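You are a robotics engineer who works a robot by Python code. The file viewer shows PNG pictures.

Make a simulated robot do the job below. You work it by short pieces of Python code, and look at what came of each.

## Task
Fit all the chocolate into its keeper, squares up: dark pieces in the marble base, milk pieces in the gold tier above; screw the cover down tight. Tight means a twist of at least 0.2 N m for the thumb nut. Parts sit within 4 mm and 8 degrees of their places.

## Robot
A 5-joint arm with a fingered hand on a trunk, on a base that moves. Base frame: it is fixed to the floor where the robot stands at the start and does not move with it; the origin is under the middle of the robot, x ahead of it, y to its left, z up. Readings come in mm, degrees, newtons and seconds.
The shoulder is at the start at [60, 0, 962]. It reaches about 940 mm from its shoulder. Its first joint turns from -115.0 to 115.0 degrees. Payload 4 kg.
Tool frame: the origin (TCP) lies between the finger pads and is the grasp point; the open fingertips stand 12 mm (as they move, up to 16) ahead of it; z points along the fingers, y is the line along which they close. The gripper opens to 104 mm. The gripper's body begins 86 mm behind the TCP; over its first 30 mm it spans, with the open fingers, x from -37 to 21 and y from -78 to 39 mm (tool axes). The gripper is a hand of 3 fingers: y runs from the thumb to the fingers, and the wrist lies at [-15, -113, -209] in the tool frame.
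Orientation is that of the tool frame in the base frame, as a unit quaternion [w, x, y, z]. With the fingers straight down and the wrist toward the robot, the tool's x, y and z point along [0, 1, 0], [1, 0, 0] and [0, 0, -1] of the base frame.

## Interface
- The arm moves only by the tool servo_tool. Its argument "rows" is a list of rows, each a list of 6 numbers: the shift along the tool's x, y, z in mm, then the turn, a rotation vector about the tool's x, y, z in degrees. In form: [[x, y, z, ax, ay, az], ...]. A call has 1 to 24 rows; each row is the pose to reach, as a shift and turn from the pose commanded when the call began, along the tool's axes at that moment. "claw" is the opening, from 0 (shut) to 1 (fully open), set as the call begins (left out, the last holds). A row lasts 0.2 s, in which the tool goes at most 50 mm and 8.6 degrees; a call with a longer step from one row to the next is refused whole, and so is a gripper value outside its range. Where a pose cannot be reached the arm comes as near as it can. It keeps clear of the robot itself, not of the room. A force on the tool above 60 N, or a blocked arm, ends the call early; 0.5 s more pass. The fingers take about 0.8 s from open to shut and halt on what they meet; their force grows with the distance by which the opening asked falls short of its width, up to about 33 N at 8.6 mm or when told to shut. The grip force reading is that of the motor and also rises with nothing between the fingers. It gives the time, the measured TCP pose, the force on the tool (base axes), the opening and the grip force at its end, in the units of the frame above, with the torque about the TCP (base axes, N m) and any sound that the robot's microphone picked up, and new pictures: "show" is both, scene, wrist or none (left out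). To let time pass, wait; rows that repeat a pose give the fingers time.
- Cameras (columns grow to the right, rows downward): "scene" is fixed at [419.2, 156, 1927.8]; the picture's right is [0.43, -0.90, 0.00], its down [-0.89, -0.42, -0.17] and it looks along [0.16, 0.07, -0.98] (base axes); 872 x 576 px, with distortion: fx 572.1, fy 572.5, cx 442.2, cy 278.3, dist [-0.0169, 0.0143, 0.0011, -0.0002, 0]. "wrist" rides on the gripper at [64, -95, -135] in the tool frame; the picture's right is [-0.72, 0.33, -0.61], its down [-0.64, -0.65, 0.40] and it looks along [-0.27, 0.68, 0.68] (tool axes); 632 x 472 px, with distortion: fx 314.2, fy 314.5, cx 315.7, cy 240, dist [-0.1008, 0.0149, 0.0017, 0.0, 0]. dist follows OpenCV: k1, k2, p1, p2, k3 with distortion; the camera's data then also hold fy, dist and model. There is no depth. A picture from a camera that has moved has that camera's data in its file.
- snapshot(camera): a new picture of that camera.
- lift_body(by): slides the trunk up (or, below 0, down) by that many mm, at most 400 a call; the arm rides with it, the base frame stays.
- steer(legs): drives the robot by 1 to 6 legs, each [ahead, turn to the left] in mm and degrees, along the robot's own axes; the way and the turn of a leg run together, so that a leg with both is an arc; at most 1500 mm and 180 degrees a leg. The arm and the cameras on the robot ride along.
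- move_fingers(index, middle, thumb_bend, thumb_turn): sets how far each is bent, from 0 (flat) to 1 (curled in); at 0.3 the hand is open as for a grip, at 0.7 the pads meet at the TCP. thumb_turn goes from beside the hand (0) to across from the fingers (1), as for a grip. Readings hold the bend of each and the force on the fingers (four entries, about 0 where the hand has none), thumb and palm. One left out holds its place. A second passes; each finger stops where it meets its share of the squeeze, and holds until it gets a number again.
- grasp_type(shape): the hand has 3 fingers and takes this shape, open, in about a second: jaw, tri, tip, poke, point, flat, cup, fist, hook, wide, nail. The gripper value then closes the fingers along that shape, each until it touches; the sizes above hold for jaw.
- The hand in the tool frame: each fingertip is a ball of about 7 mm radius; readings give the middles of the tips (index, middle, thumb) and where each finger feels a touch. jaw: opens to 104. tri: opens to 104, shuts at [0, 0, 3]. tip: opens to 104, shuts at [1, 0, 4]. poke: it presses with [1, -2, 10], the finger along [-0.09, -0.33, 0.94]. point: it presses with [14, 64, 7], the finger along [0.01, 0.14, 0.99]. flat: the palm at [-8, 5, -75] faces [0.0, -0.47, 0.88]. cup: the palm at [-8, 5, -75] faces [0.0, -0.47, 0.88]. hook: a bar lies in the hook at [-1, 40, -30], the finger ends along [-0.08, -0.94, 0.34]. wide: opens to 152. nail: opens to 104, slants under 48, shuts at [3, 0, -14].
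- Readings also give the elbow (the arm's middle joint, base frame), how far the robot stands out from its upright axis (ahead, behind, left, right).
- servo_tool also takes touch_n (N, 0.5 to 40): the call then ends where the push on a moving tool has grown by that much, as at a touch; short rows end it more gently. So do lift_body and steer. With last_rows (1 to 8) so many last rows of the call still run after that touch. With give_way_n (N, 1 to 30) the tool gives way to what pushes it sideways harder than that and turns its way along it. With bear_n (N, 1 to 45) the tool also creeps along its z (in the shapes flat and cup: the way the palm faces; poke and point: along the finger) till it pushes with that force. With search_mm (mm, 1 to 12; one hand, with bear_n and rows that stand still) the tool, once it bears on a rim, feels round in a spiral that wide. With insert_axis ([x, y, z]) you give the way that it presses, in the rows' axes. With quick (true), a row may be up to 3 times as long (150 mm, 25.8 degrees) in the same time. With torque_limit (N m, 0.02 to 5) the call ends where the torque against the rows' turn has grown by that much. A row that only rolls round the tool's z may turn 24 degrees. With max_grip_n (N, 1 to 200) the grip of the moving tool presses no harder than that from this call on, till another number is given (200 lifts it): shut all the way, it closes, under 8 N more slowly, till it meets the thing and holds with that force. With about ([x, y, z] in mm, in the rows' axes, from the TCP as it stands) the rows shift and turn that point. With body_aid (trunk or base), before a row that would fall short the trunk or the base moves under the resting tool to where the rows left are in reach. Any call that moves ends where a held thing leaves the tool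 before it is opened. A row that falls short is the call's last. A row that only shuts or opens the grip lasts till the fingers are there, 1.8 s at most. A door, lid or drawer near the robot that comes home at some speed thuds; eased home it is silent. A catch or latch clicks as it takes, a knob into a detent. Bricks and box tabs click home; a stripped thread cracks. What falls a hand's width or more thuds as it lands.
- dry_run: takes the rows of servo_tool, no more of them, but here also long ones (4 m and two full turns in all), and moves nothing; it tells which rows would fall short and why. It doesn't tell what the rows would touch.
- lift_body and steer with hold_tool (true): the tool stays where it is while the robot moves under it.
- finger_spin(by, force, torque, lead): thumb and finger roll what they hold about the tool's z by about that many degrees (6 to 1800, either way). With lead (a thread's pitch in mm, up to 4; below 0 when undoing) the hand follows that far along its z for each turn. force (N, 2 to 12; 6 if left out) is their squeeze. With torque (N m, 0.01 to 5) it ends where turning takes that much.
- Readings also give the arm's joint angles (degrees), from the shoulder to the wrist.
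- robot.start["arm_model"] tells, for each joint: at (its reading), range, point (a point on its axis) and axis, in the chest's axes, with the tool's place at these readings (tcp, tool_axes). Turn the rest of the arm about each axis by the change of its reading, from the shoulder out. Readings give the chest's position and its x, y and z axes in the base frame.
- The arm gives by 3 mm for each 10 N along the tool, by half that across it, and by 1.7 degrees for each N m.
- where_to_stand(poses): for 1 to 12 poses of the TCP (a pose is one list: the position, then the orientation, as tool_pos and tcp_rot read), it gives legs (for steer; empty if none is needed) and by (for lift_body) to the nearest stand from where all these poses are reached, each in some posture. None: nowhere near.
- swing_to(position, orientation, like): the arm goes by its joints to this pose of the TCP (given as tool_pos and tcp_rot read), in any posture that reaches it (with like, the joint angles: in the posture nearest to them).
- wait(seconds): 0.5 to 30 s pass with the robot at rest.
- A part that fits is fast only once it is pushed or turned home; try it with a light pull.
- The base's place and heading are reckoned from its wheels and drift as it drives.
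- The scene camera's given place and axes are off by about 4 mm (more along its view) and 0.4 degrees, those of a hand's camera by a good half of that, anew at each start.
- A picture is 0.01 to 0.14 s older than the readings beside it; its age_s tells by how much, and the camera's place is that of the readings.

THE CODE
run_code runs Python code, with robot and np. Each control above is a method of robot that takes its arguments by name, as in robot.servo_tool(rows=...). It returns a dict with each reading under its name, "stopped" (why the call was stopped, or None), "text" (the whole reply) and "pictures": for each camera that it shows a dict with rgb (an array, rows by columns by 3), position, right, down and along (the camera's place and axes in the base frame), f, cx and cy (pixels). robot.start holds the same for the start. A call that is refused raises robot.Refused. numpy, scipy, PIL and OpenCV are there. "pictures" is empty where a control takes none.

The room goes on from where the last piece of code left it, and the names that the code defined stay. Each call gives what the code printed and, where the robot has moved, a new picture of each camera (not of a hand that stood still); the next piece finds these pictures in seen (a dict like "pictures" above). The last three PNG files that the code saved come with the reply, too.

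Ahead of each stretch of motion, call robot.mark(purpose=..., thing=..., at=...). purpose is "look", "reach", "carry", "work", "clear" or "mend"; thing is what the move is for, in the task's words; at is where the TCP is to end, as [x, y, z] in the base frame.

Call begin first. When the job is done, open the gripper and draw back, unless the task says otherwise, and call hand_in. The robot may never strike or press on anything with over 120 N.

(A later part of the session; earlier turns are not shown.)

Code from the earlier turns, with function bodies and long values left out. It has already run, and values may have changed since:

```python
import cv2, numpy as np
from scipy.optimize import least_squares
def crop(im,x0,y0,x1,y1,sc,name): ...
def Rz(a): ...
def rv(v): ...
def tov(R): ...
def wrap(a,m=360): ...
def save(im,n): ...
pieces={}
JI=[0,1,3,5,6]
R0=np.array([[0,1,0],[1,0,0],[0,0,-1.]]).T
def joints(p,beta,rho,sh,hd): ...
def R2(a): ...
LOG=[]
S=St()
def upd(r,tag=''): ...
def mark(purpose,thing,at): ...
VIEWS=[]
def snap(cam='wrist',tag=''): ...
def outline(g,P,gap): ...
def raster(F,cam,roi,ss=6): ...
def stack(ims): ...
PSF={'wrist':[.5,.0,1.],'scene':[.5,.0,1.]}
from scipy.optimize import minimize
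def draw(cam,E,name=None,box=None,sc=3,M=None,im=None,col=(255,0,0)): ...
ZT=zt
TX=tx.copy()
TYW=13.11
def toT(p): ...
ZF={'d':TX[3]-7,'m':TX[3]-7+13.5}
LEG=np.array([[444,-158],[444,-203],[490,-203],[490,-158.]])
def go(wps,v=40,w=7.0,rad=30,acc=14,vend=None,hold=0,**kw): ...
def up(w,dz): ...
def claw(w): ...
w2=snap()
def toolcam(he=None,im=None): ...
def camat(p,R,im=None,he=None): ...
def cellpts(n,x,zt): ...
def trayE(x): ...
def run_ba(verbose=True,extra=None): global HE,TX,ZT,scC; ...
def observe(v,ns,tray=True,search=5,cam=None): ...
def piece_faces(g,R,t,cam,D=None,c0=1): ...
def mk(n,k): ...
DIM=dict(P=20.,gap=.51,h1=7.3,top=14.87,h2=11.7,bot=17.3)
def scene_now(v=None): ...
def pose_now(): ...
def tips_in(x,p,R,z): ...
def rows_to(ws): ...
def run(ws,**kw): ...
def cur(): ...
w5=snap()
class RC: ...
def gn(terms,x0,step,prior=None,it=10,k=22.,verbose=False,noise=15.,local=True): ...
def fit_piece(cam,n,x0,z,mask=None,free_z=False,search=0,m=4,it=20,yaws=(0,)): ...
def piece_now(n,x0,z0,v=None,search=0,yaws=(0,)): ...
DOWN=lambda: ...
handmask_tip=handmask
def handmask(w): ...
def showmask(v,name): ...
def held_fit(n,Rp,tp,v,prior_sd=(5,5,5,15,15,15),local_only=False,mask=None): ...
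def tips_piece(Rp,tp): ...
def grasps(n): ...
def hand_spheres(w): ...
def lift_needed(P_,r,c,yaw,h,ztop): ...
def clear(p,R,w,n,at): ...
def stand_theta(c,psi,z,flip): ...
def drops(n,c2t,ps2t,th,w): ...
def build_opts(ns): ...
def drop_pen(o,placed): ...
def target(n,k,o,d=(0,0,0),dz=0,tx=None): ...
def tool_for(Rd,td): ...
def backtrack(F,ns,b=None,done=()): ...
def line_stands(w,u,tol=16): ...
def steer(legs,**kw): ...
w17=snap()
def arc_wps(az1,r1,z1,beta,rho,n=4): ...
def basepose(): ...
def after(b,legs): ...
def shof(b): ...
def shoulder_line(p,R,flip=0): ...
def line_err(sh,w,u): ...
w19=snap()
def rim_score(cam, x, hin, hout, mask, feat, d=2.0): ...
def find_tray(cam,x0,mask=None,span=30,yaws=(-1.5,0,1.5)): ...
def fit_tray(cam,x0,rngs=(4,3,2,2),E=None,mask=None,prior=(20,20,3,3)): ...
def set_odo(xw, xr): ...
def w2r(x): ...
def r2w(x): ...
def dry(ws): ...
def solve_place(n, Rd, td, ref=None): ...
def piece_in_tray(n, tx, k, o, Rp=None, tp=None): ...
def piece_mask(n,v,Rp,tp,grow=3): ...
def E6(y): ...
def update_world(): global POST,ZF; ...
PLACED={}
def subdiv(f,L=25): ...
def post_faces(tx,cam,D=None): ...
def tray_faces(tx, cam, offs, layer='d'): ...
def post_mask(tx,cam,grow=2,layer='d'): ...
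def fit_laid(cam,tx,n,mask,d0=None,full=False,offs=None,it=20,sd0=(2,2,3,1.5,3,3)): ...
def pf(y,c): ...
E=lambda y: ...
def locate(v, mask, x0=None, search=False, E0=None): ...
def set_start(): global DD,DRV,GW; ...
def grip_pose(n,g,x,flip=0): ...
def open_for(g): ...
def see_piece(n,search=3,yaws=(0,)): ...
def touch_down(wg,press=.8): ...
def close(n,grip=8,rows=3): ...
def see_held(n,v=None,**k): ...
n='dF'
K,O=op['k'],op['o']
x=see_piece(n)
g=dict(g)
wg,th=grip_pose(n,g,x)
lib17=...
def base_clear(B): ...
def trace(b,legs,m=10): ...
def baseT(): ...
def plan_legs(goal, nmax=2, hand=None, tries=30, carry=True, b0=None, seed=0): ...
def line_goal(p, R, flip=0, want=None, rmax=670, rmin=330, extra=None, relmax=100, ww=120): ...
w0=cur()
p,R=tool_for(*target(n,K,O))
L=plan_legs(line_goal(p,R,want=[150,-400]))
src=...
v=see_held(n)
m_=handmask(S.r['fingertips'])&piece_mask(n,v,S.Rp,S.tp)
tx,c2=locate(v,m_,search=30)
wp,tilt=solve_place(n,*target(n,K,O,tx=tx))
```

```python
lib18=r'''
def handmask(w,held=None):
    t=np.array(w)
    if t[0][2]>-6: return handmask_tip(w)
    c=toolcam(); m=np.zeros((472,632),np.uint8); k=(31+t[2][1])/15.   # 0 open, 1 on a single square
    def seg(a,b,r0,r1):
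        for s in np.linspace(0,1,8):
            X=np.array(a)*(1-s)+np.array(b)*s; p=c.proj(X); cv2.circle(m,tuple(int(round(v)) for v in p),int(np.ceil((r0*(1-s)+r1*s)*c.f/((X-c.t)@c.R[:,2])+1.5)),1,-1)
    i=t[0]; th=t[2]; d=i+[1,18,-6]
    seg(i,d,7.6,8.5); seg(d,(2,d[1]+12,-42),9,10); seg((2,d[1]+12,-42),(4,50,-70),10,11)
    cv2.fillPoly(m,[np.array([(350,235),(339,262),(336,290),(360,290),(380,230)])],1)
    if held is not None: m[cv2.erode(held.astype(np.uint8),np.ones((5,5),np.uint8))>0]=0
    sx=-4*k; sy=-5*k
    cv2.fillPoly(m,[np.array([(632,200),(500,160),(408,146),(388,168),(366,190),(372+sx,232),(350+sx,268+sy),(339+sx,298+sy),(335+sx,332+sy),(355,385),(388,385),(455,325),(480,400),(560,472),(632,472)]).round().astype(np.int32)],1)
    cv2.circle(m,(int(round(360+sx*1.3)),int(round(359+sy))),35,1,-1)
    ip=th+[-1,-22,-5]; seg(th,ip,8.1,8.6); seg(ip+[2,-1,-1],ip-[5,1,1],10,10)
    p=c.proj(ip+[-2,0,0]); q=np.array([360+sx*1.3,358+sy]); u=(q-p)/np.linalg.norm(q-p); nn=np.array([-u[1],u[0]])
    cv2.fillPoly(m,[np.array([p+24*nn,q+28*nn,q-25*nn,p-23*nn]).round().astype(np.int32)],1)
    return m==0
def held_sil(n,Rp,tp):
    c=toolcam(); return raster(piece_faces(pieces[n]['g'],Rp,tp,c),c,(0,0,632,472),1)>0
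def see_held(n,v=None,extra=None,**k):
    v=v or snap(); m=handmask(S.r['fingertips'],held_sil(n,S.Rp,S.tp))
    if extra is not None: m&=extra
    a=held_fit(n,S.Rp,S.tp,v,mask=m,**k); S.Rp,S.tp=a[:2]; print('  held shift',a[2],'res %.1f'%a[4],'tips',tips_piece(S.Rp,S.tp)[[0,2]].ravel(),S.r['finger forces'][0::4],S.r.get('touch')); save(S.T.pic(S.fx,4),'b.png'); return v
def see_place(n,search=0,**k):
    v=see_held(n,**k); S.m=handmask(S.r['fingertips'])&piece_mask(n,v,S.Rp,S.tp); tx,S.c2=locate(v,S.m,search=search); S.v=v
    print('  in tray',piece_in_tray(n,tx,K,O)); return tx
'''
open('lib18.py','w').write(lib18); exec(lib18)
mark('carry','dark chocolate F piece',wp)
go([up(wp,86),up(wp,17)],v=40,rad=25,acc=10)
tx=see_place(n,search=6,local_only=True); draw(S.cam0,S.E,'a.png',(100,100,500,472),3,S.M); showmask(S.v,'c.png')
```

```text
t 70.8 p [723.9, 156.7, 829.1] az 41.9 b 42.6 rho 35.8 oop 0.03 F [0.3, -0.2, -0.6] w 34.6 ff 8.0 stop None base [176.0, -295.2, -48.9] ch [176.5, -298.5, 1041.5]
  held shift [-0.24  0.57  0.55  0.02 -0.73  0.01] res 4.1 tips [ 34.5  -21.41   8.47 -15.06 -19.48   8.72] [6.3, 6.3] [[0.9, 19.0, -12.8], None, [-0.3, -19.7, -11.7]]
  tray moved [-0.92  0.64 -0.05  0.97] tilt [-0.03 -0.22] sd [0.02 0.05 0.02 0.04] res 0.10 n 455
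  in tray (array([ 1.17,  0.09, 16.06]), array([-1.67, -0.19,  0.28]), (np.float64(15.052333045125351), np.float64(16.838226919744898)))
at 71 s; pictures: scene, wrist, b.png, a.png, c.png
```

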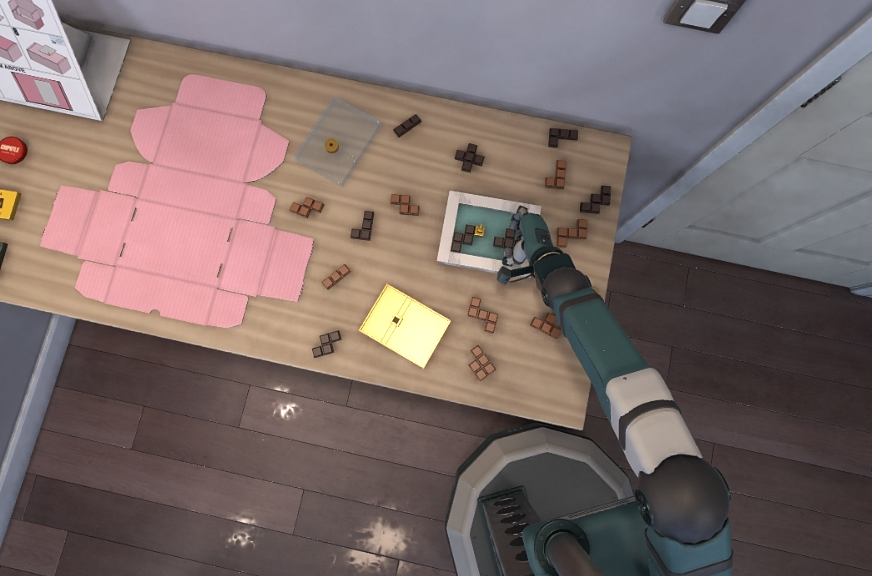

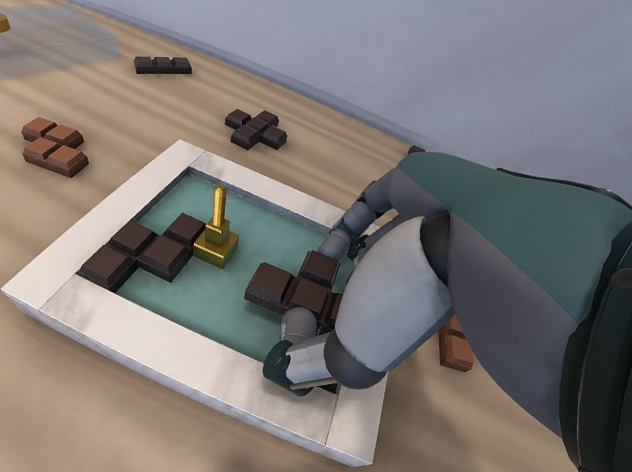

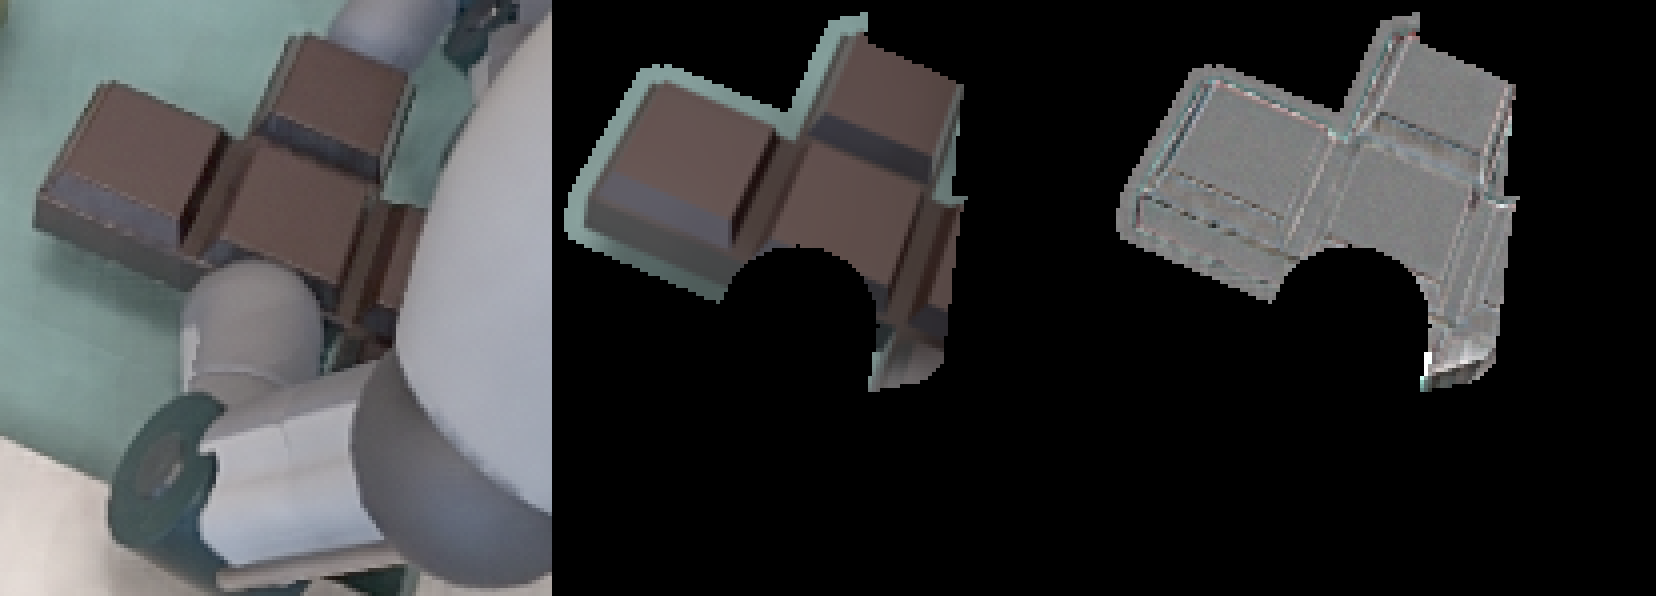

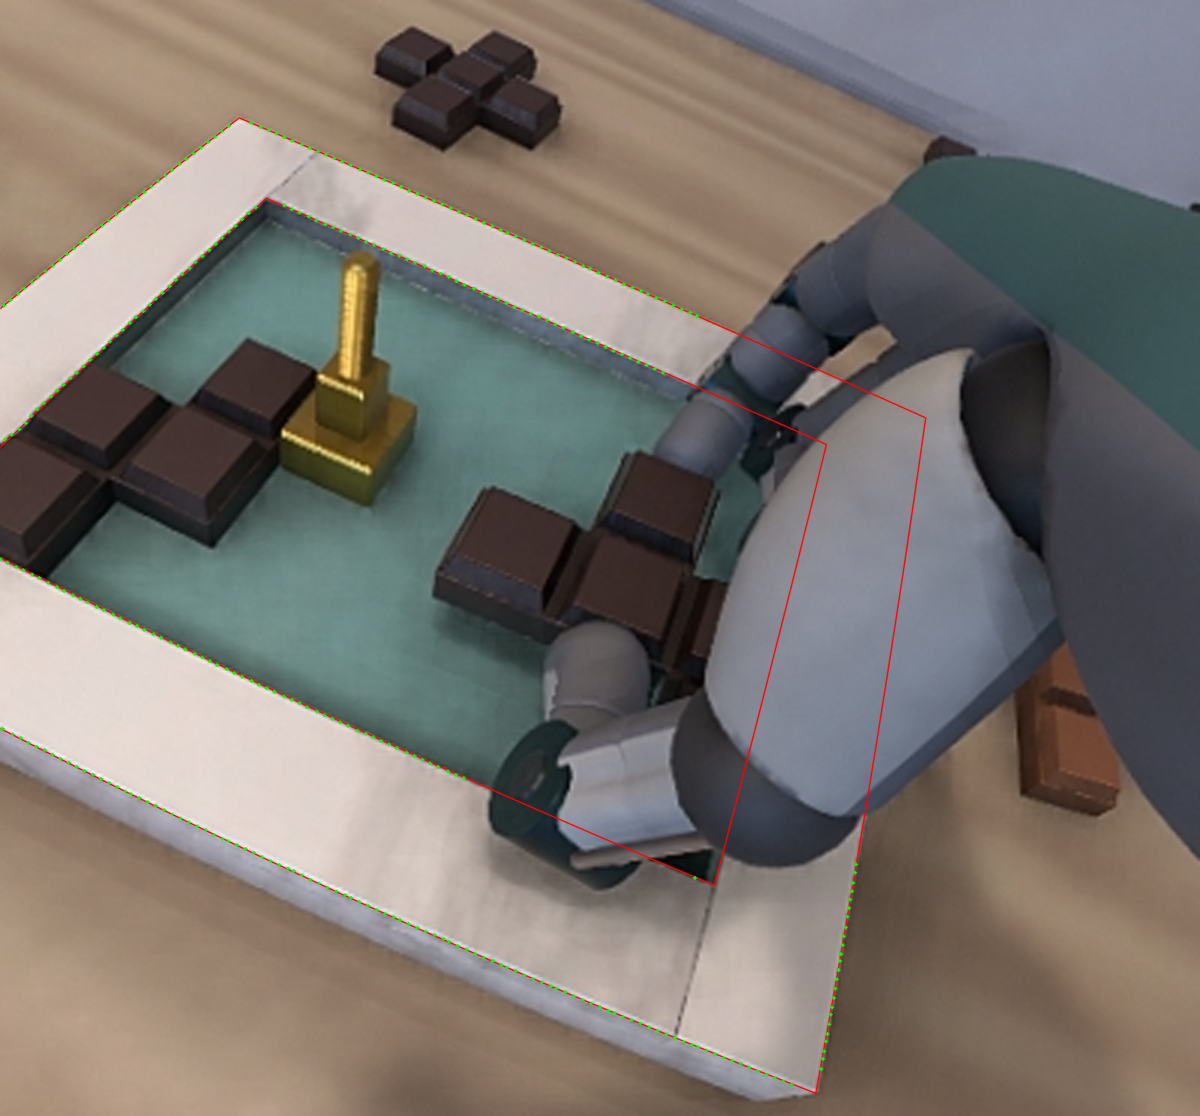

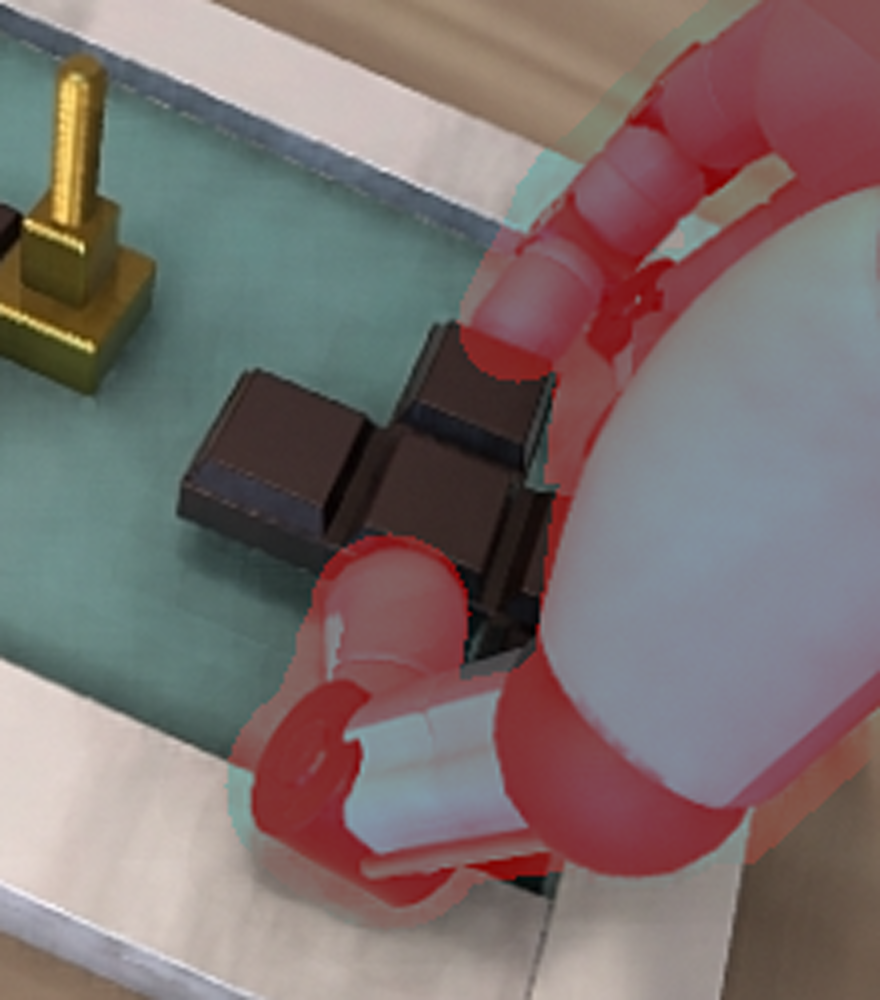

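```python
exec(open('lib18.py').read().replace("np.array([p+24*nn,q+28*nn,q-25*nn,p-23*nn])","np.array([p+24*nn,q+28*nn,q-36*nn,p-25*nn])"))
vF=[v for v in VIEWS if v.kind=='wrist'][-3:]
Rs,ts=held_fit('dS2',S.Rp,S.tp,vF[0])[:2] if False else (None,None)
items=[]
for v in vF: items.append((toolcam(None,v.im),'dF',S.Rp.copy(),S.tp.copy(),handmask(v.rd['fingertips'],held_sil('dF',S.Rp,S.tp))))
for v,nn in ((w2,'mP'),(w5,'mT'),(w5,'dS2'),(w17,'mZ2'),(vF[1],'mI'),(w19,'mZ2')):
    cam=camat(v.p,v.Rt,v.im); x0=pieces[nn]['x'] if nn!='dS2' else np.array([571.7,-72,19.2]); z0=ZT
    if v is vF[1]: x0=w2r(x0); z0=ZT+S.za
    if v is w19: x0=x0+[-.5,15,1]
    mk_=handmask(v.rd['fingertips']); xq=fit_piece(cam,nn,x0,z0,mk_,True,search=4)[0]; items.append((cam,nn,Rz(xq[2]),np.array([xq[0],xq[1],xq[3]]),mk_))
def mk(it,k):
    cam,nn,R_,t_,m=it; cg=np.r_[pieces[nn]['g'].mean(0)*20,6]; c=t_+R_@cg
    def f(x,cam): R=rv(x[k+3:k+6])@R_; return piece_faces(pieces[nn]['g'],R,c+x[k:k+3]-R@cg,cam,dict(P=20.,gap=x[0],h1=x[1],top=x[2],h2=x[3],bot=x[4]))
    return f
x0=np.r_[[DIM[k] for k in ('gap','h1','top','h2','bot')],np.zeros(6*len(items))]
terms=[(RC(it[0],mk(it,5+6*i),x0,mask=it[4],m=4),[0,1,2,3,4]+list(range(5+6*i,11+6*i))) for i,it in enumerate(items)]
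st=[.12,.2,.2,.2,.25]+[.2,.2,.2,.5,.5,.5]*len(items); pr=lambda x:x[5:]/np.r_[[2,2,2,2,2,2]*3,[3,3,3,.1,.1,2]*(len(items)-3)]
x,sd,c=gn(terms,x0,st,it=14,prior=pr); print(c,x[:5],sd[:5]); print(x[5:].reshape(-1,6))
def f(p):
    for T,_ in terms: T.psf=[abs(p[0])+.05,p[1],abs(p[2])+.3]
    return sum((T.res(x)**2).sum() for T,_ in terms)
o=minimize(f,[.5,1.5,.3],method='Nelder-Mead',options=dict(maxfev=70,xatol=.02,fatol=10)); f(o.x); print(terms[0][0].psf,PSF)
x,sd,c=gn(terms,x,st,it=10,prior=pr); print(c,x[:5],sd[:5]); print(x[5:].reshape(-1,6))
save(stack([terms[i][0].pic(x,4) for i in (2,3,7)]),'a.png')
```

```text
3.6793116287558614 [ 0.47  7.51 14.89 11.71 17.72] [0.   0.01 0.01 0.01 0.01]
[[-0.24  0.08  0.26  0.28  0.04  0.13]
 [-0.    0.04  0.05  0.48 -0.19  0.25]
 [-0.05  0.07  0.1   0.43 -0.24  0.28]
 [ 0.07  0.03 -0.07  0.03 -0.14  0.07]
 [ 0.4   0.07 -0.3  -0.09 -0.15 -0.09]
 [ 0.06 -0.05 -0.08  0.17  0.13 -0.02]
 [ 0.43  0.39 -0.72 -0.01 -0.14  0.02]
 [-0.08  0.34 -0.62 -0.12 -0.31 -0.07]
 [ 0.12  0.01 -0.14  0.04 -0.5   0.09]]
[np.float64(0.5673766236703757), np.float64(1.6113189425789298), np.float64(0.6144222105838941)] {'wrist': [np.float64(0.603801860379523), np.float64(1.6587559141792951), np.float64(0.5830801020096925)], 'scene': [np.float64(0.5695392800099633), np.float64(0.862955484877092), np.float64(0.6248278561176726)]}
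3.623855843655497 [ 0.47  7.51 14.89 11.7  17.71] [0.   0.01 0.01 0.01 0.01]
[[-0.21  0.04  0.21  0.16  0.06  0.06]
 [ 0.02  0.03  0.    0.62 -0.27  0.28]
 [-0.01  0.01  0.01  0.3  -0.23  0.25]
 [ 0.16  0.07 -0.18  0.08 -0.27  0.06]
 [ 0.41  0.07 -0.28 -0.03 -0.08 -0.07]
 [ 0.02 -0.05 -0.04  0.27  0.19 -0.09]
 [ 0.44  0.41 -0.74 -0.11 -0.23  0.02]
 [-0.07  0.33 -0.57 -0.18 -0.31 -0.08]
 [ 0.21  0.03 -0.31  0.15 -0.52  0.13]]
at 71 s; pictures: a.png
```

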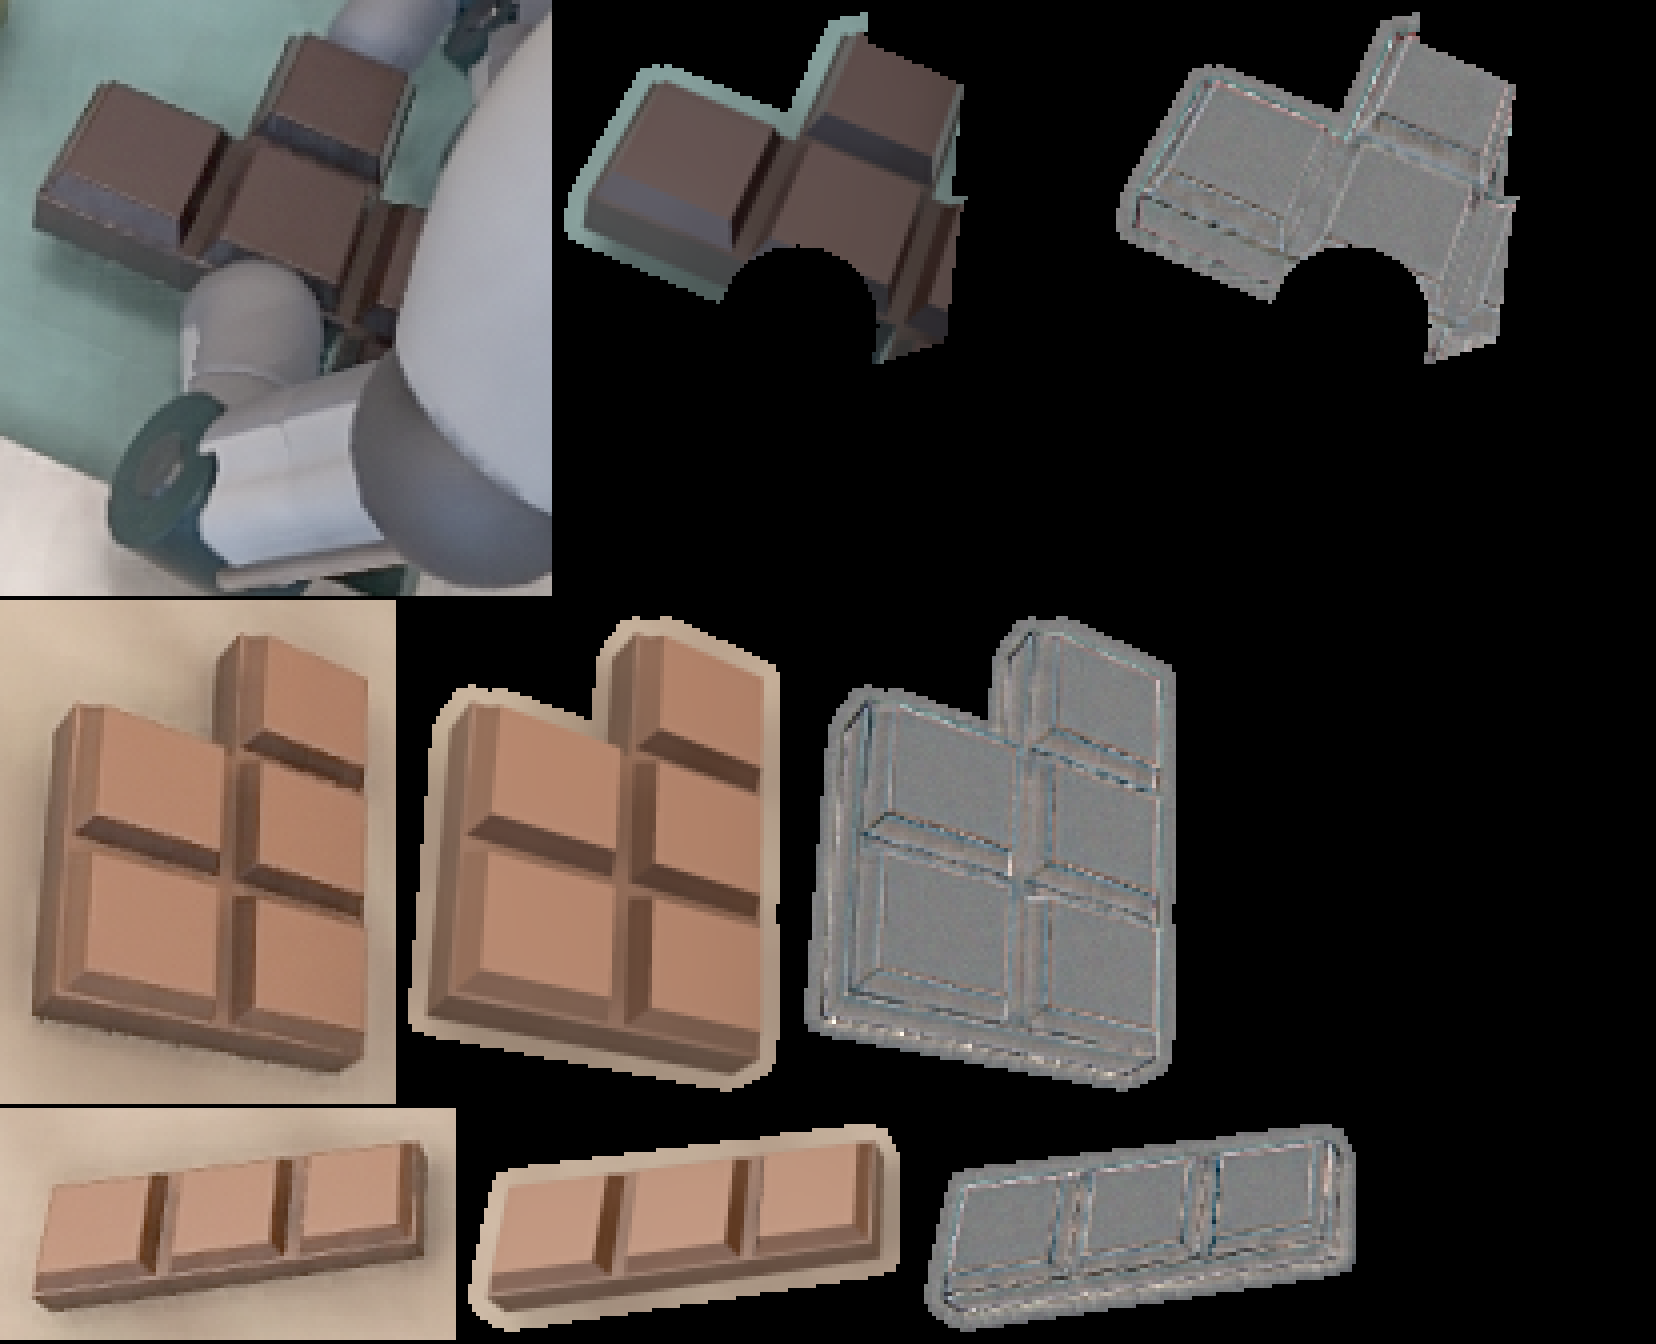

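```python
DIM=dict(P=20.,gap=.47,h1=7.5,top=14.89,h2=11.7,bot=17.7); PSF['wrist']=[.567,1.61,.614]
tx=see_place(n,v=S.v,local_only=True)
lib19=r'''
def lower(n,d,zs,tx=None,touch=1.5):
    wp,tilt=solve_place(n,*target(n,K,O,d=d,tx=S.tx if tx is None else tx)); S.wp=wp; print('  tilt %.1f'%tilt)
    r=robot.servo_tool(rows=rows_to([up(wp,z) for z in zs]),touch_n=touch); upd(r,'lower')
    print('  at %.1f'%(S.p[2]-wp[2]),r['force'],r['finger forces'][0::4],r.get('touch'),(r['stopped'] or '')[:30],'t',r['time_s'])
def rim_mask(tx,layer='d',grow=2):
    cam=S.cam0; F=[(f,c) for f,c in tray_faces(tx,cam,{},layer)]
    L=raster(F,cam,(0,0,632,472),1)>0
    return ~(cv2.dilate(L.astype(np.uint8),np.ones((2*grow+1,)*2,np.uint8))>0)
def check_low(n):
    v=snap(); S.m=handmask(S.r['fingertips'])&piece_mask(n,v,S.Rp,S.tp); tx,S.c2=locate(v,S.m); S.v=v
    print('  as held',piece_in_tray(n,tx,K,O)); crop(v.im,200,190,420,420,5,'a.png'); return tx
def release(g,h=75,extra=6):
    w0=cur(); run([w0,up(w0,1),up(w0,6),up(w0,20),up(w0,h*.56),up(w0,h*.86),up(w0,h)],claw=claw(min(g['w']+extra,47)))
def see_laid(ns,full=True):
    v=snap(); S.v=v; S.m=handmask(S.r['fingertips']); tx,c2=locate(v,S.m); S.c2=c2; pics=[]
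    for n in ns:
        a=fit_laid(c2,tx,n,S.m); pics.append(S.T.pic(S.fx,4)); b=fit_laid(c2,tx,n,S.m,d0=a[0],full=True) if full else a
        print(' ',n,'flat',a[0][:3],'%.2f'%a[2],'free',b[0],'%.2f'%b[2],'sd',a[1][:3]); PLACED[n]=(*PLACED[n][:2],a[0][:3])
    save(stack(pics),'b.png'); p=S.cam0.proj(np.r_[tx[:2],tx[3]]).round().astype(int); x0=int(np.clip(p[0]-150,0,332)); y0=int(np.clip(p[1]-140,0,192)); crop((255*(v.im/255.)**.75).astype(np.uint8),x0,y0,x0+300,y0+280,4,'a.png')
'''
open('lib19.py','w').write(lib19); exec(lib19)
mark('carry','dark chocolate F piece',wp)
lower(n,(-.3,-.4,0),(14,11,9,7.5,6.3,5.2,4.2,3.2,2.2,1.2)); tx=check_low(n)
```

```text
held shift [-0.04  0.03  0.11  0.45 -0.17  0.23] res 3.7 tips [ 34.47 -21.42   8.79 -15.09 -19.5    8.61] [6.3, 6.3] [[0.9, 19.0, -12.8], None, [-0.3, -19.7, -11.7]]
  tray moved [-0. -0. -0. -0.] tilt [-0.03 -0.22] sd [0.02 0.05 0.02 0.04] res 0.10 n 455
  in tray (array([ 1.12,  0.09, 16.05]), array([-1.83,  0.32,  0.26]), (np.float64(14.92665086454042), np.float64(17.02564881775561)))
  tilt -1.3
  at 4.7 [0.1, 2.3, 0.5] [6.4, 6.5] [[-0.3, 18.4, -12.4], None, [-0.1, -20.1, -12.3]] stopped in row 8: the force on t 72.9
  tray moved [ 0.48  0.76 -0.06 -0.85] tilt [ 0.09 -0.17] sd [0.03 0.05 0.02 0.04] res 0.11 n 463
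  as held (array([ 0.89, -1.51,  5.51]), array([-0.97, -0.55, -0.18]), (np.float64(4.852686233963254), np.float64(6.0347586073900175)))
at 73 s; pictures: scene, wrist, b.png, a.png
```

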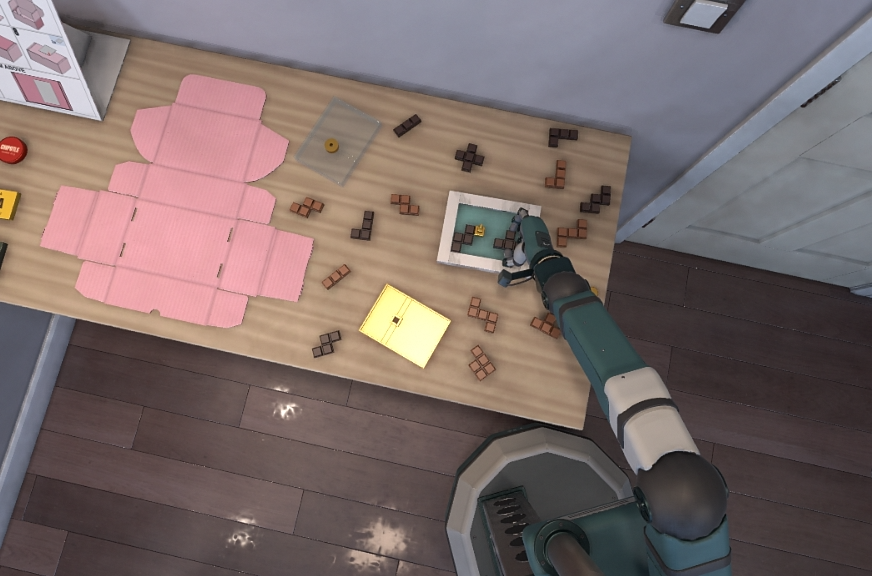

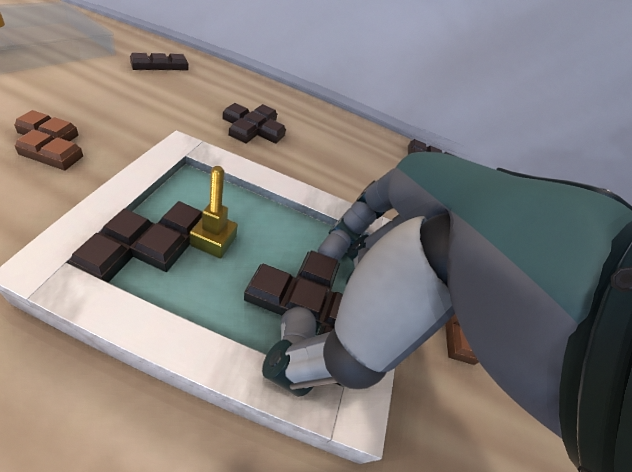

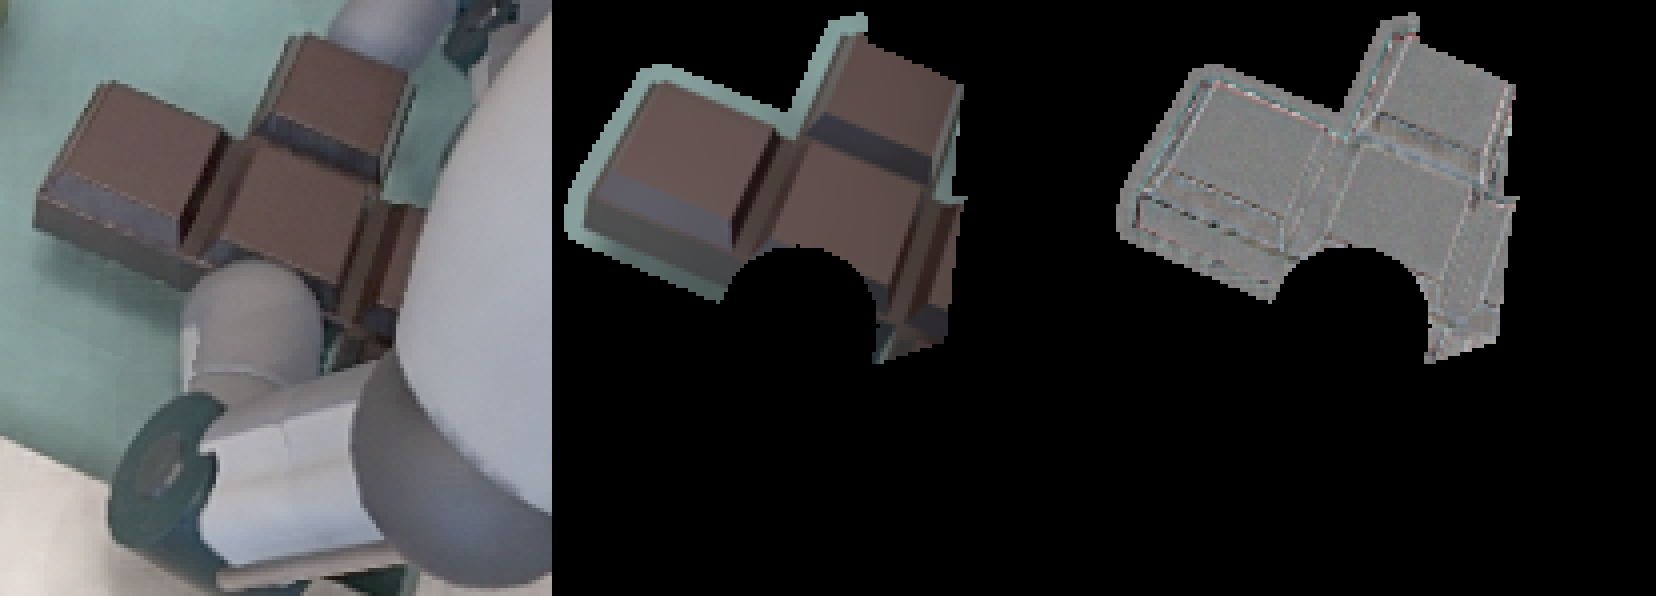

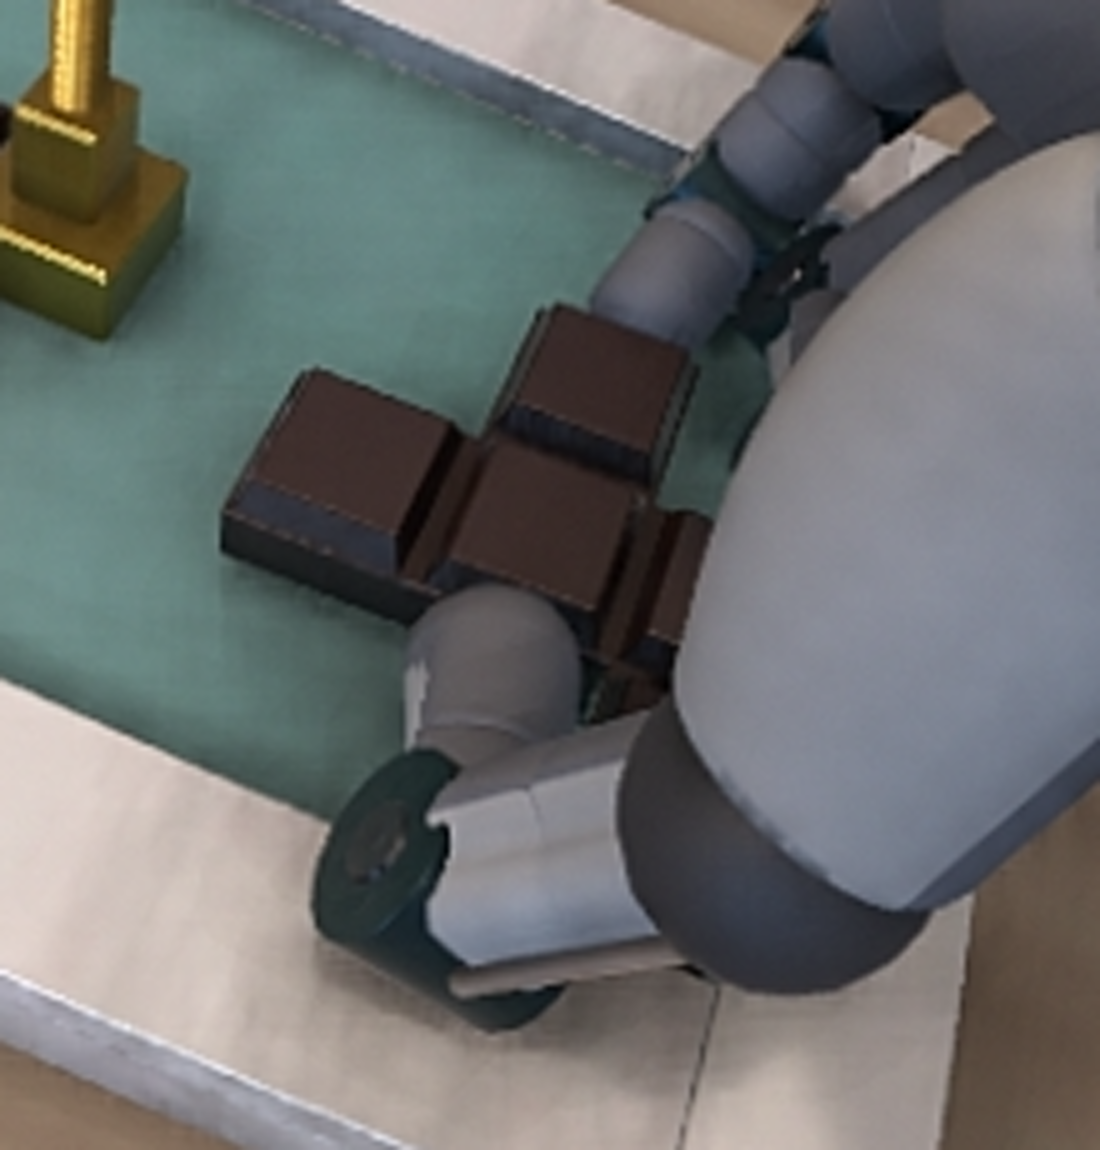

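```python
for tag,r in LOG[-4:]: print(tag,r['joint angles'],r['tool_pos'])
print('cmd hover',joints(up(wp,17)[:3],wp[3],wp[4],S.sh,S.hd),'cmd low',joints(up(S.wp,4.7)[:3],S.wp[3],S.wp[4],S.sh,S.hd))
lower(n,(-.3,-.7,0),(5.2,4.4,3.6,2.8,2,1.2)); tx=check_low(n)
```

```text
go [-106.3, 59.4, 0.0, 53.5, 0.0, 22.6, 37.2] [788.6, 411.3, 897.8]
steer [-106.4, 59.3, 0.0, 53.5, 0.0, 22.5, 37.2] [623.4, 350.3, 899.0]
go [-91.1, 49.9, 0.0, 83.4, 0.0, 4.1, 35.9] [723.9, 156.7, 829.1]
lower [-91.0, 50.7, 0.0, 84.4, 0.0, 1.1, 36.3] [724.7, 155.9, 818.0]
cmd hover [-90.96  49.92  83.56   3.68  35.98] cmd low [-91.05  50.79  84.44   1.06  36.16]
  tilt -1.3
  at 5.7 [-0.5, 0.0, 1.3] [6.8, 7.2] [[0.1, 19.1, -12.5], None, [-0.2, -19.8, -10.8]] stopped in row 3: the force on t 74.1
  tray moved [ 1.08 -0.51 -0.06  1.24] tilt [ 0.01 -0.11] sd [0.02 0.04 0.02 0.04] res 0.09 n 463
  as held (array([-0.73, -1.96,  4.5 ]), array([-1.02, -0.45, -0.17]), (np.float64(3.8344244089030326), np.float64(5.029156845174384)))
at 74 s; pictures: scene, wrist, a.png
```

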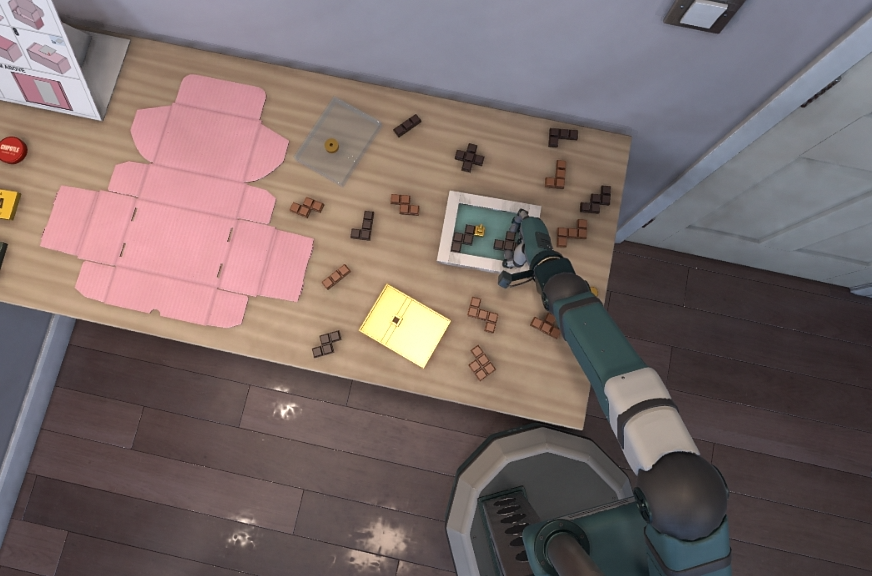

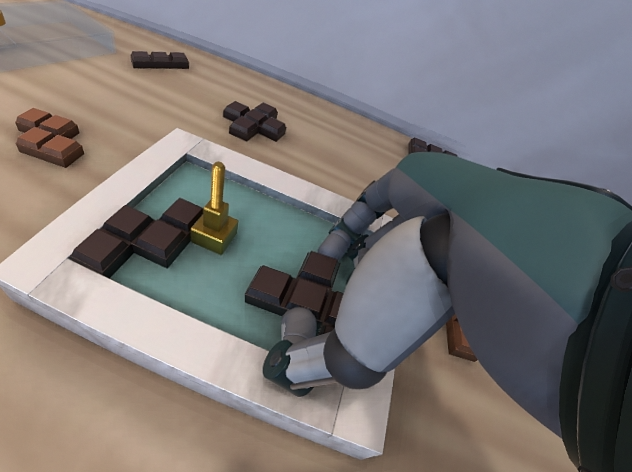

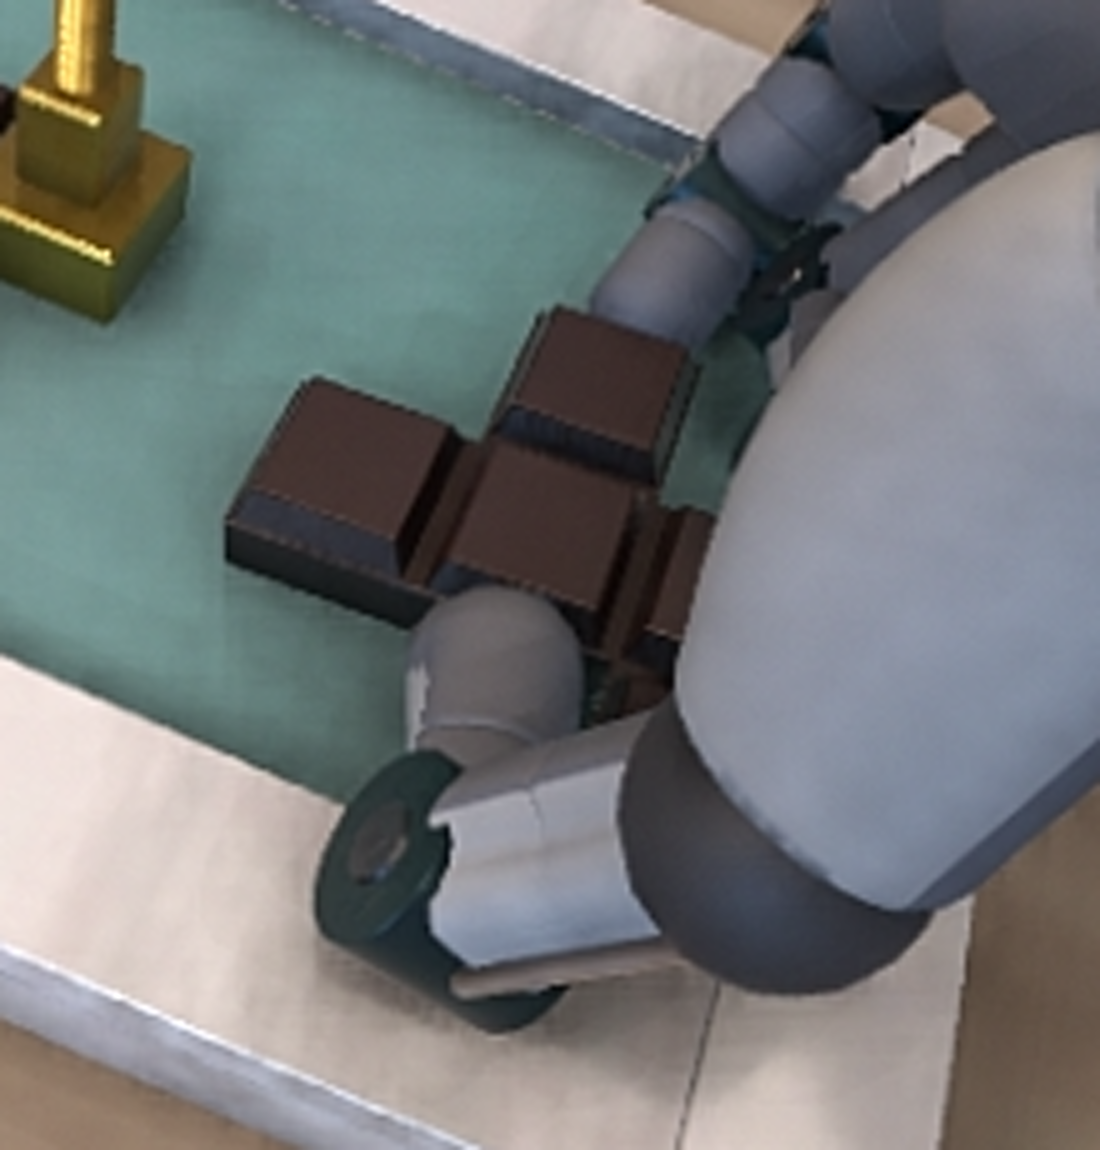

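```python
vv=[v for v in VIEWS if v.kind=='wrist']
Rp0,tp0=S.Rp.copy(),S.tp.copy()
print(held_fit(n,Rp0,tp0,vv[-2],mask=handmask(S.r['fingertips'],held_sil(n,Rp0,tp0)))[2])
see_held(n,v=vv[-1]); print(piece_in_tray(n,S.tx,K,O)); print(S.r['text'])
R=S.R@S.Rp; t=S.p+S.R@S.tp; Ol=outline(pieces[n]['g'],20,.47); W=np.c_[Ol,np.zeros(len(Ol))]@R.T+t
print(np.c_[(W[:,:2]-S.tx[:2])@R2(S.tx[2]),W[:,2]-S.tx[3]+6.7])
```

```text
[ 0.27 -0.06  0.23 -0.19 -3.28  0.3 ]
  held shift [ 0.07  0.13  0.43 -0.43 -5.87 -0.04] res 3.8 tips [ 34.33 -21.67   8.99 -15.24 -19.88   9.15] [6.8, 7.2] [[0.1, 19.1, -12.5], None, [-0.2, -19.8, -10.8]]
(array([-0.57, -2.54,  4.5 ]), array([-6.9 , -0.6 , -0.34]), (np.float64(0.37052309262060135), np.float64(7.663070547891039)))
time_s: 74.1
tool_pos: [724.3, 154.5, 818.2]
tcp_rot: [-0.162, 0.604, 0.768, 0.133]
force: [-0.5, 0.0, 1.3]
torque: [-0.01, -0.02, -0.04]
width: 34.5
finger_force: 8.7
shape: nail
bend: [0.69, 1.0, 0.47, 1.0]
finger forces: [6.8, 0.0, 0.1, 0.1, 7.2, 0.0]
fingertips: [[2.0, 23.6, -14.5], [-9.3, -2.5, -58.4], [1.8, -26.0, -14.4]]
touch: [[0.1, 19.1, -12.5], -, [-0.2, -19.8, -10.8]]
joint angles: [-91.0, 50.6, 0.0, 84.8, 0.0, 0.8, 36.3]
elbow: [425.8, -152.8, 1228.6]
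joints allow a turn about the tool's z of: [0.0, 0.0]
trunk travel left (down, up): [-555.0, 435.0]
robot x, y, heading: [176.0, -295.2, -48.9]
stands out: [286.0, 286.0, 764.0, 326.0]
chest position: [176.2, -298.6, 1041.5]
chest axes: [[0.6541, -0.7564, 0.0001], [0.7564, 0.6541, -0.0002], [0.0001, 0.0002, 1.0]]
stopped in row 3: the force on the tool changed by as much as was asked; the commanded pose now lies on the row's line, as far along as the tool got
[[-50.27 -71.73   7.24]
 [-11.21 -71.93   7.67]
 [-11.08 -52.08   5.27]
 [  8.92 -52.18   5.48]
 [  9.04 -33.26   3.19]
 [-10.96 -33.16   2.98]
 [-10.83 -13.3    0.57]
 [-29.88 -13.2    0.37]
 [-30.14 -52.91   5.17]
 [-50.14 -52.81   4.95]]
at 74 s; pictures: b.png
```

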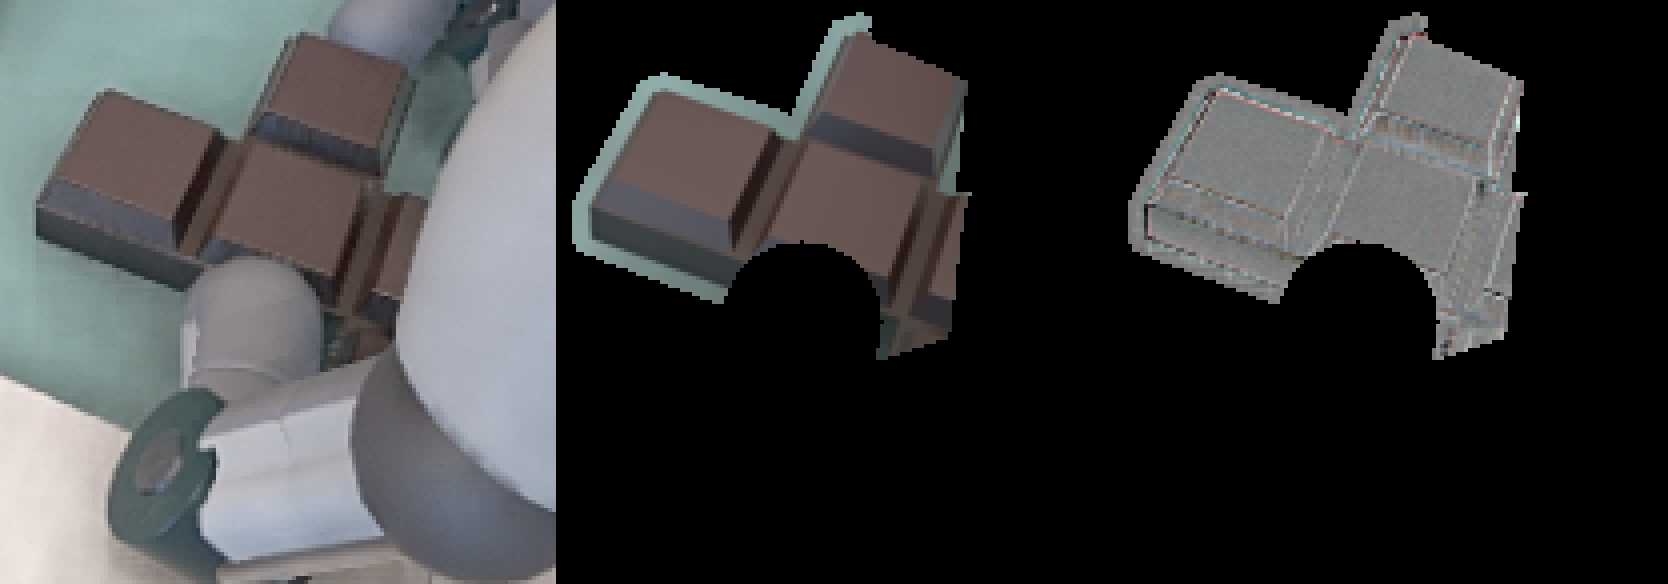

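```python
MOVES=[]
def vis_pose(tx=None):
    tx=S.tx if tx is None else tx
    return np.r_[(S.p[:2]-tx[:2])@R2(tx[2]),S.p[2]-tx[3]],tov(Rz(-tx[2])@S.R@R0.T)
def shift(ds,**kw):
    # small shifts in the tray's axes, from where the tool stands
    w0=cur(); ws=[w0+np.r_[R2(S.tx[2])@np.array(d[:2]),d[2],0,0] for d in ds]; S.before=vis_pose(); S.cmd=np.array(ds[-1]); S.j0=np.array(S.r['joint angles'])[JI]
    r=robot.servo_tool(rows=rows_to(ws),**kw); upd(r,'shift'); print('  shifted',r['force'],r['finger forces'][0::4],(r['stopped'] or '')[:30],'t',r['time_s'])
def report():
    d=vis_pose()[0]-S.before[0]; a=S.az-S.tx[2]; e=(d-S.cmd); print('  cmd',S.cmd,'got',d,'err radial/left/up',np.r_[e[:2]@R2(a),e[2]],'dj',np.array(S.r['joint angles'])[JI]-S.j0); MOVES.append((S.cmd,d,a))
mark('mend','dark chocolate F piece',cur())
shift([(.1,1.3,.2),(.2,2.6,.2),(.2,2.6,-.6),(.2,2.6,-1.2)])
tx=see_place(n); report()
def corners(n):
    R=S.R@S.Rp; t=S.p+S.R@S.tp; Ol=outline(pieces[n]['g'],20,.47); W=np.c_[Ol,np.zeros(len(Ol))]@R.T+t
    return np.c_[(W[:,:2]-S.tx[:2])@R2(S.tx[2]),W[:,2]-S.tx[3]-ZF[n[0]]+TX[3]]
print(corners(n))
```

```text
shifted [0.0, -0.8, 2.2] [6.6, 8.7]  t 75.1
  held shift [-0.21 -0.34 -0.51  0.1   3.38 -0.19] res 3.8 tips [ 34.68 -21.32   8.62 -14.88 -19.36   8.78] [6.6, 8.7] [[0.4, 19.1, -11.9], None, [-0.9, -24.1, -11.0]]
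  tray moved [-2.47  0.68  0.06 -1.13] tilt [ 0.04 -0.23] sd [0.03 0.05 0.02 0.04] res 0.10 n 463
  in tray (array([-1.31,  0.84,  4.44]), array([-3.63, -0.92,  0.27]), (np.float64(2.1671414992878226), np.float64(6.20619836856838)))
  cmd [ 0.2  2.6 -1.2] got [-0.45  3.38 -0.17] err radial/left/up [-0.24  0.99  1.03] dj [-0.3  0.2 -0.4  0.3 -0.1]
[[-50.73 -68.79   5.59]
 [-11.67 -68.58   6.21]
 [-11.76 -48.62   4.94]
 [  8.24 -48.52   5.26]
 [  8.16 -29.5    4.05]
 [-11.84 -29.6    3.74]
 [-11.92  -9.64   2.47]
 [-30.98  -9.74   2.16]
 [-30.81 -49.66   4.7 ]
 [-50.81 -49.77   4.38]]
at 75 s; pictures: scene, wrist, b.png
```

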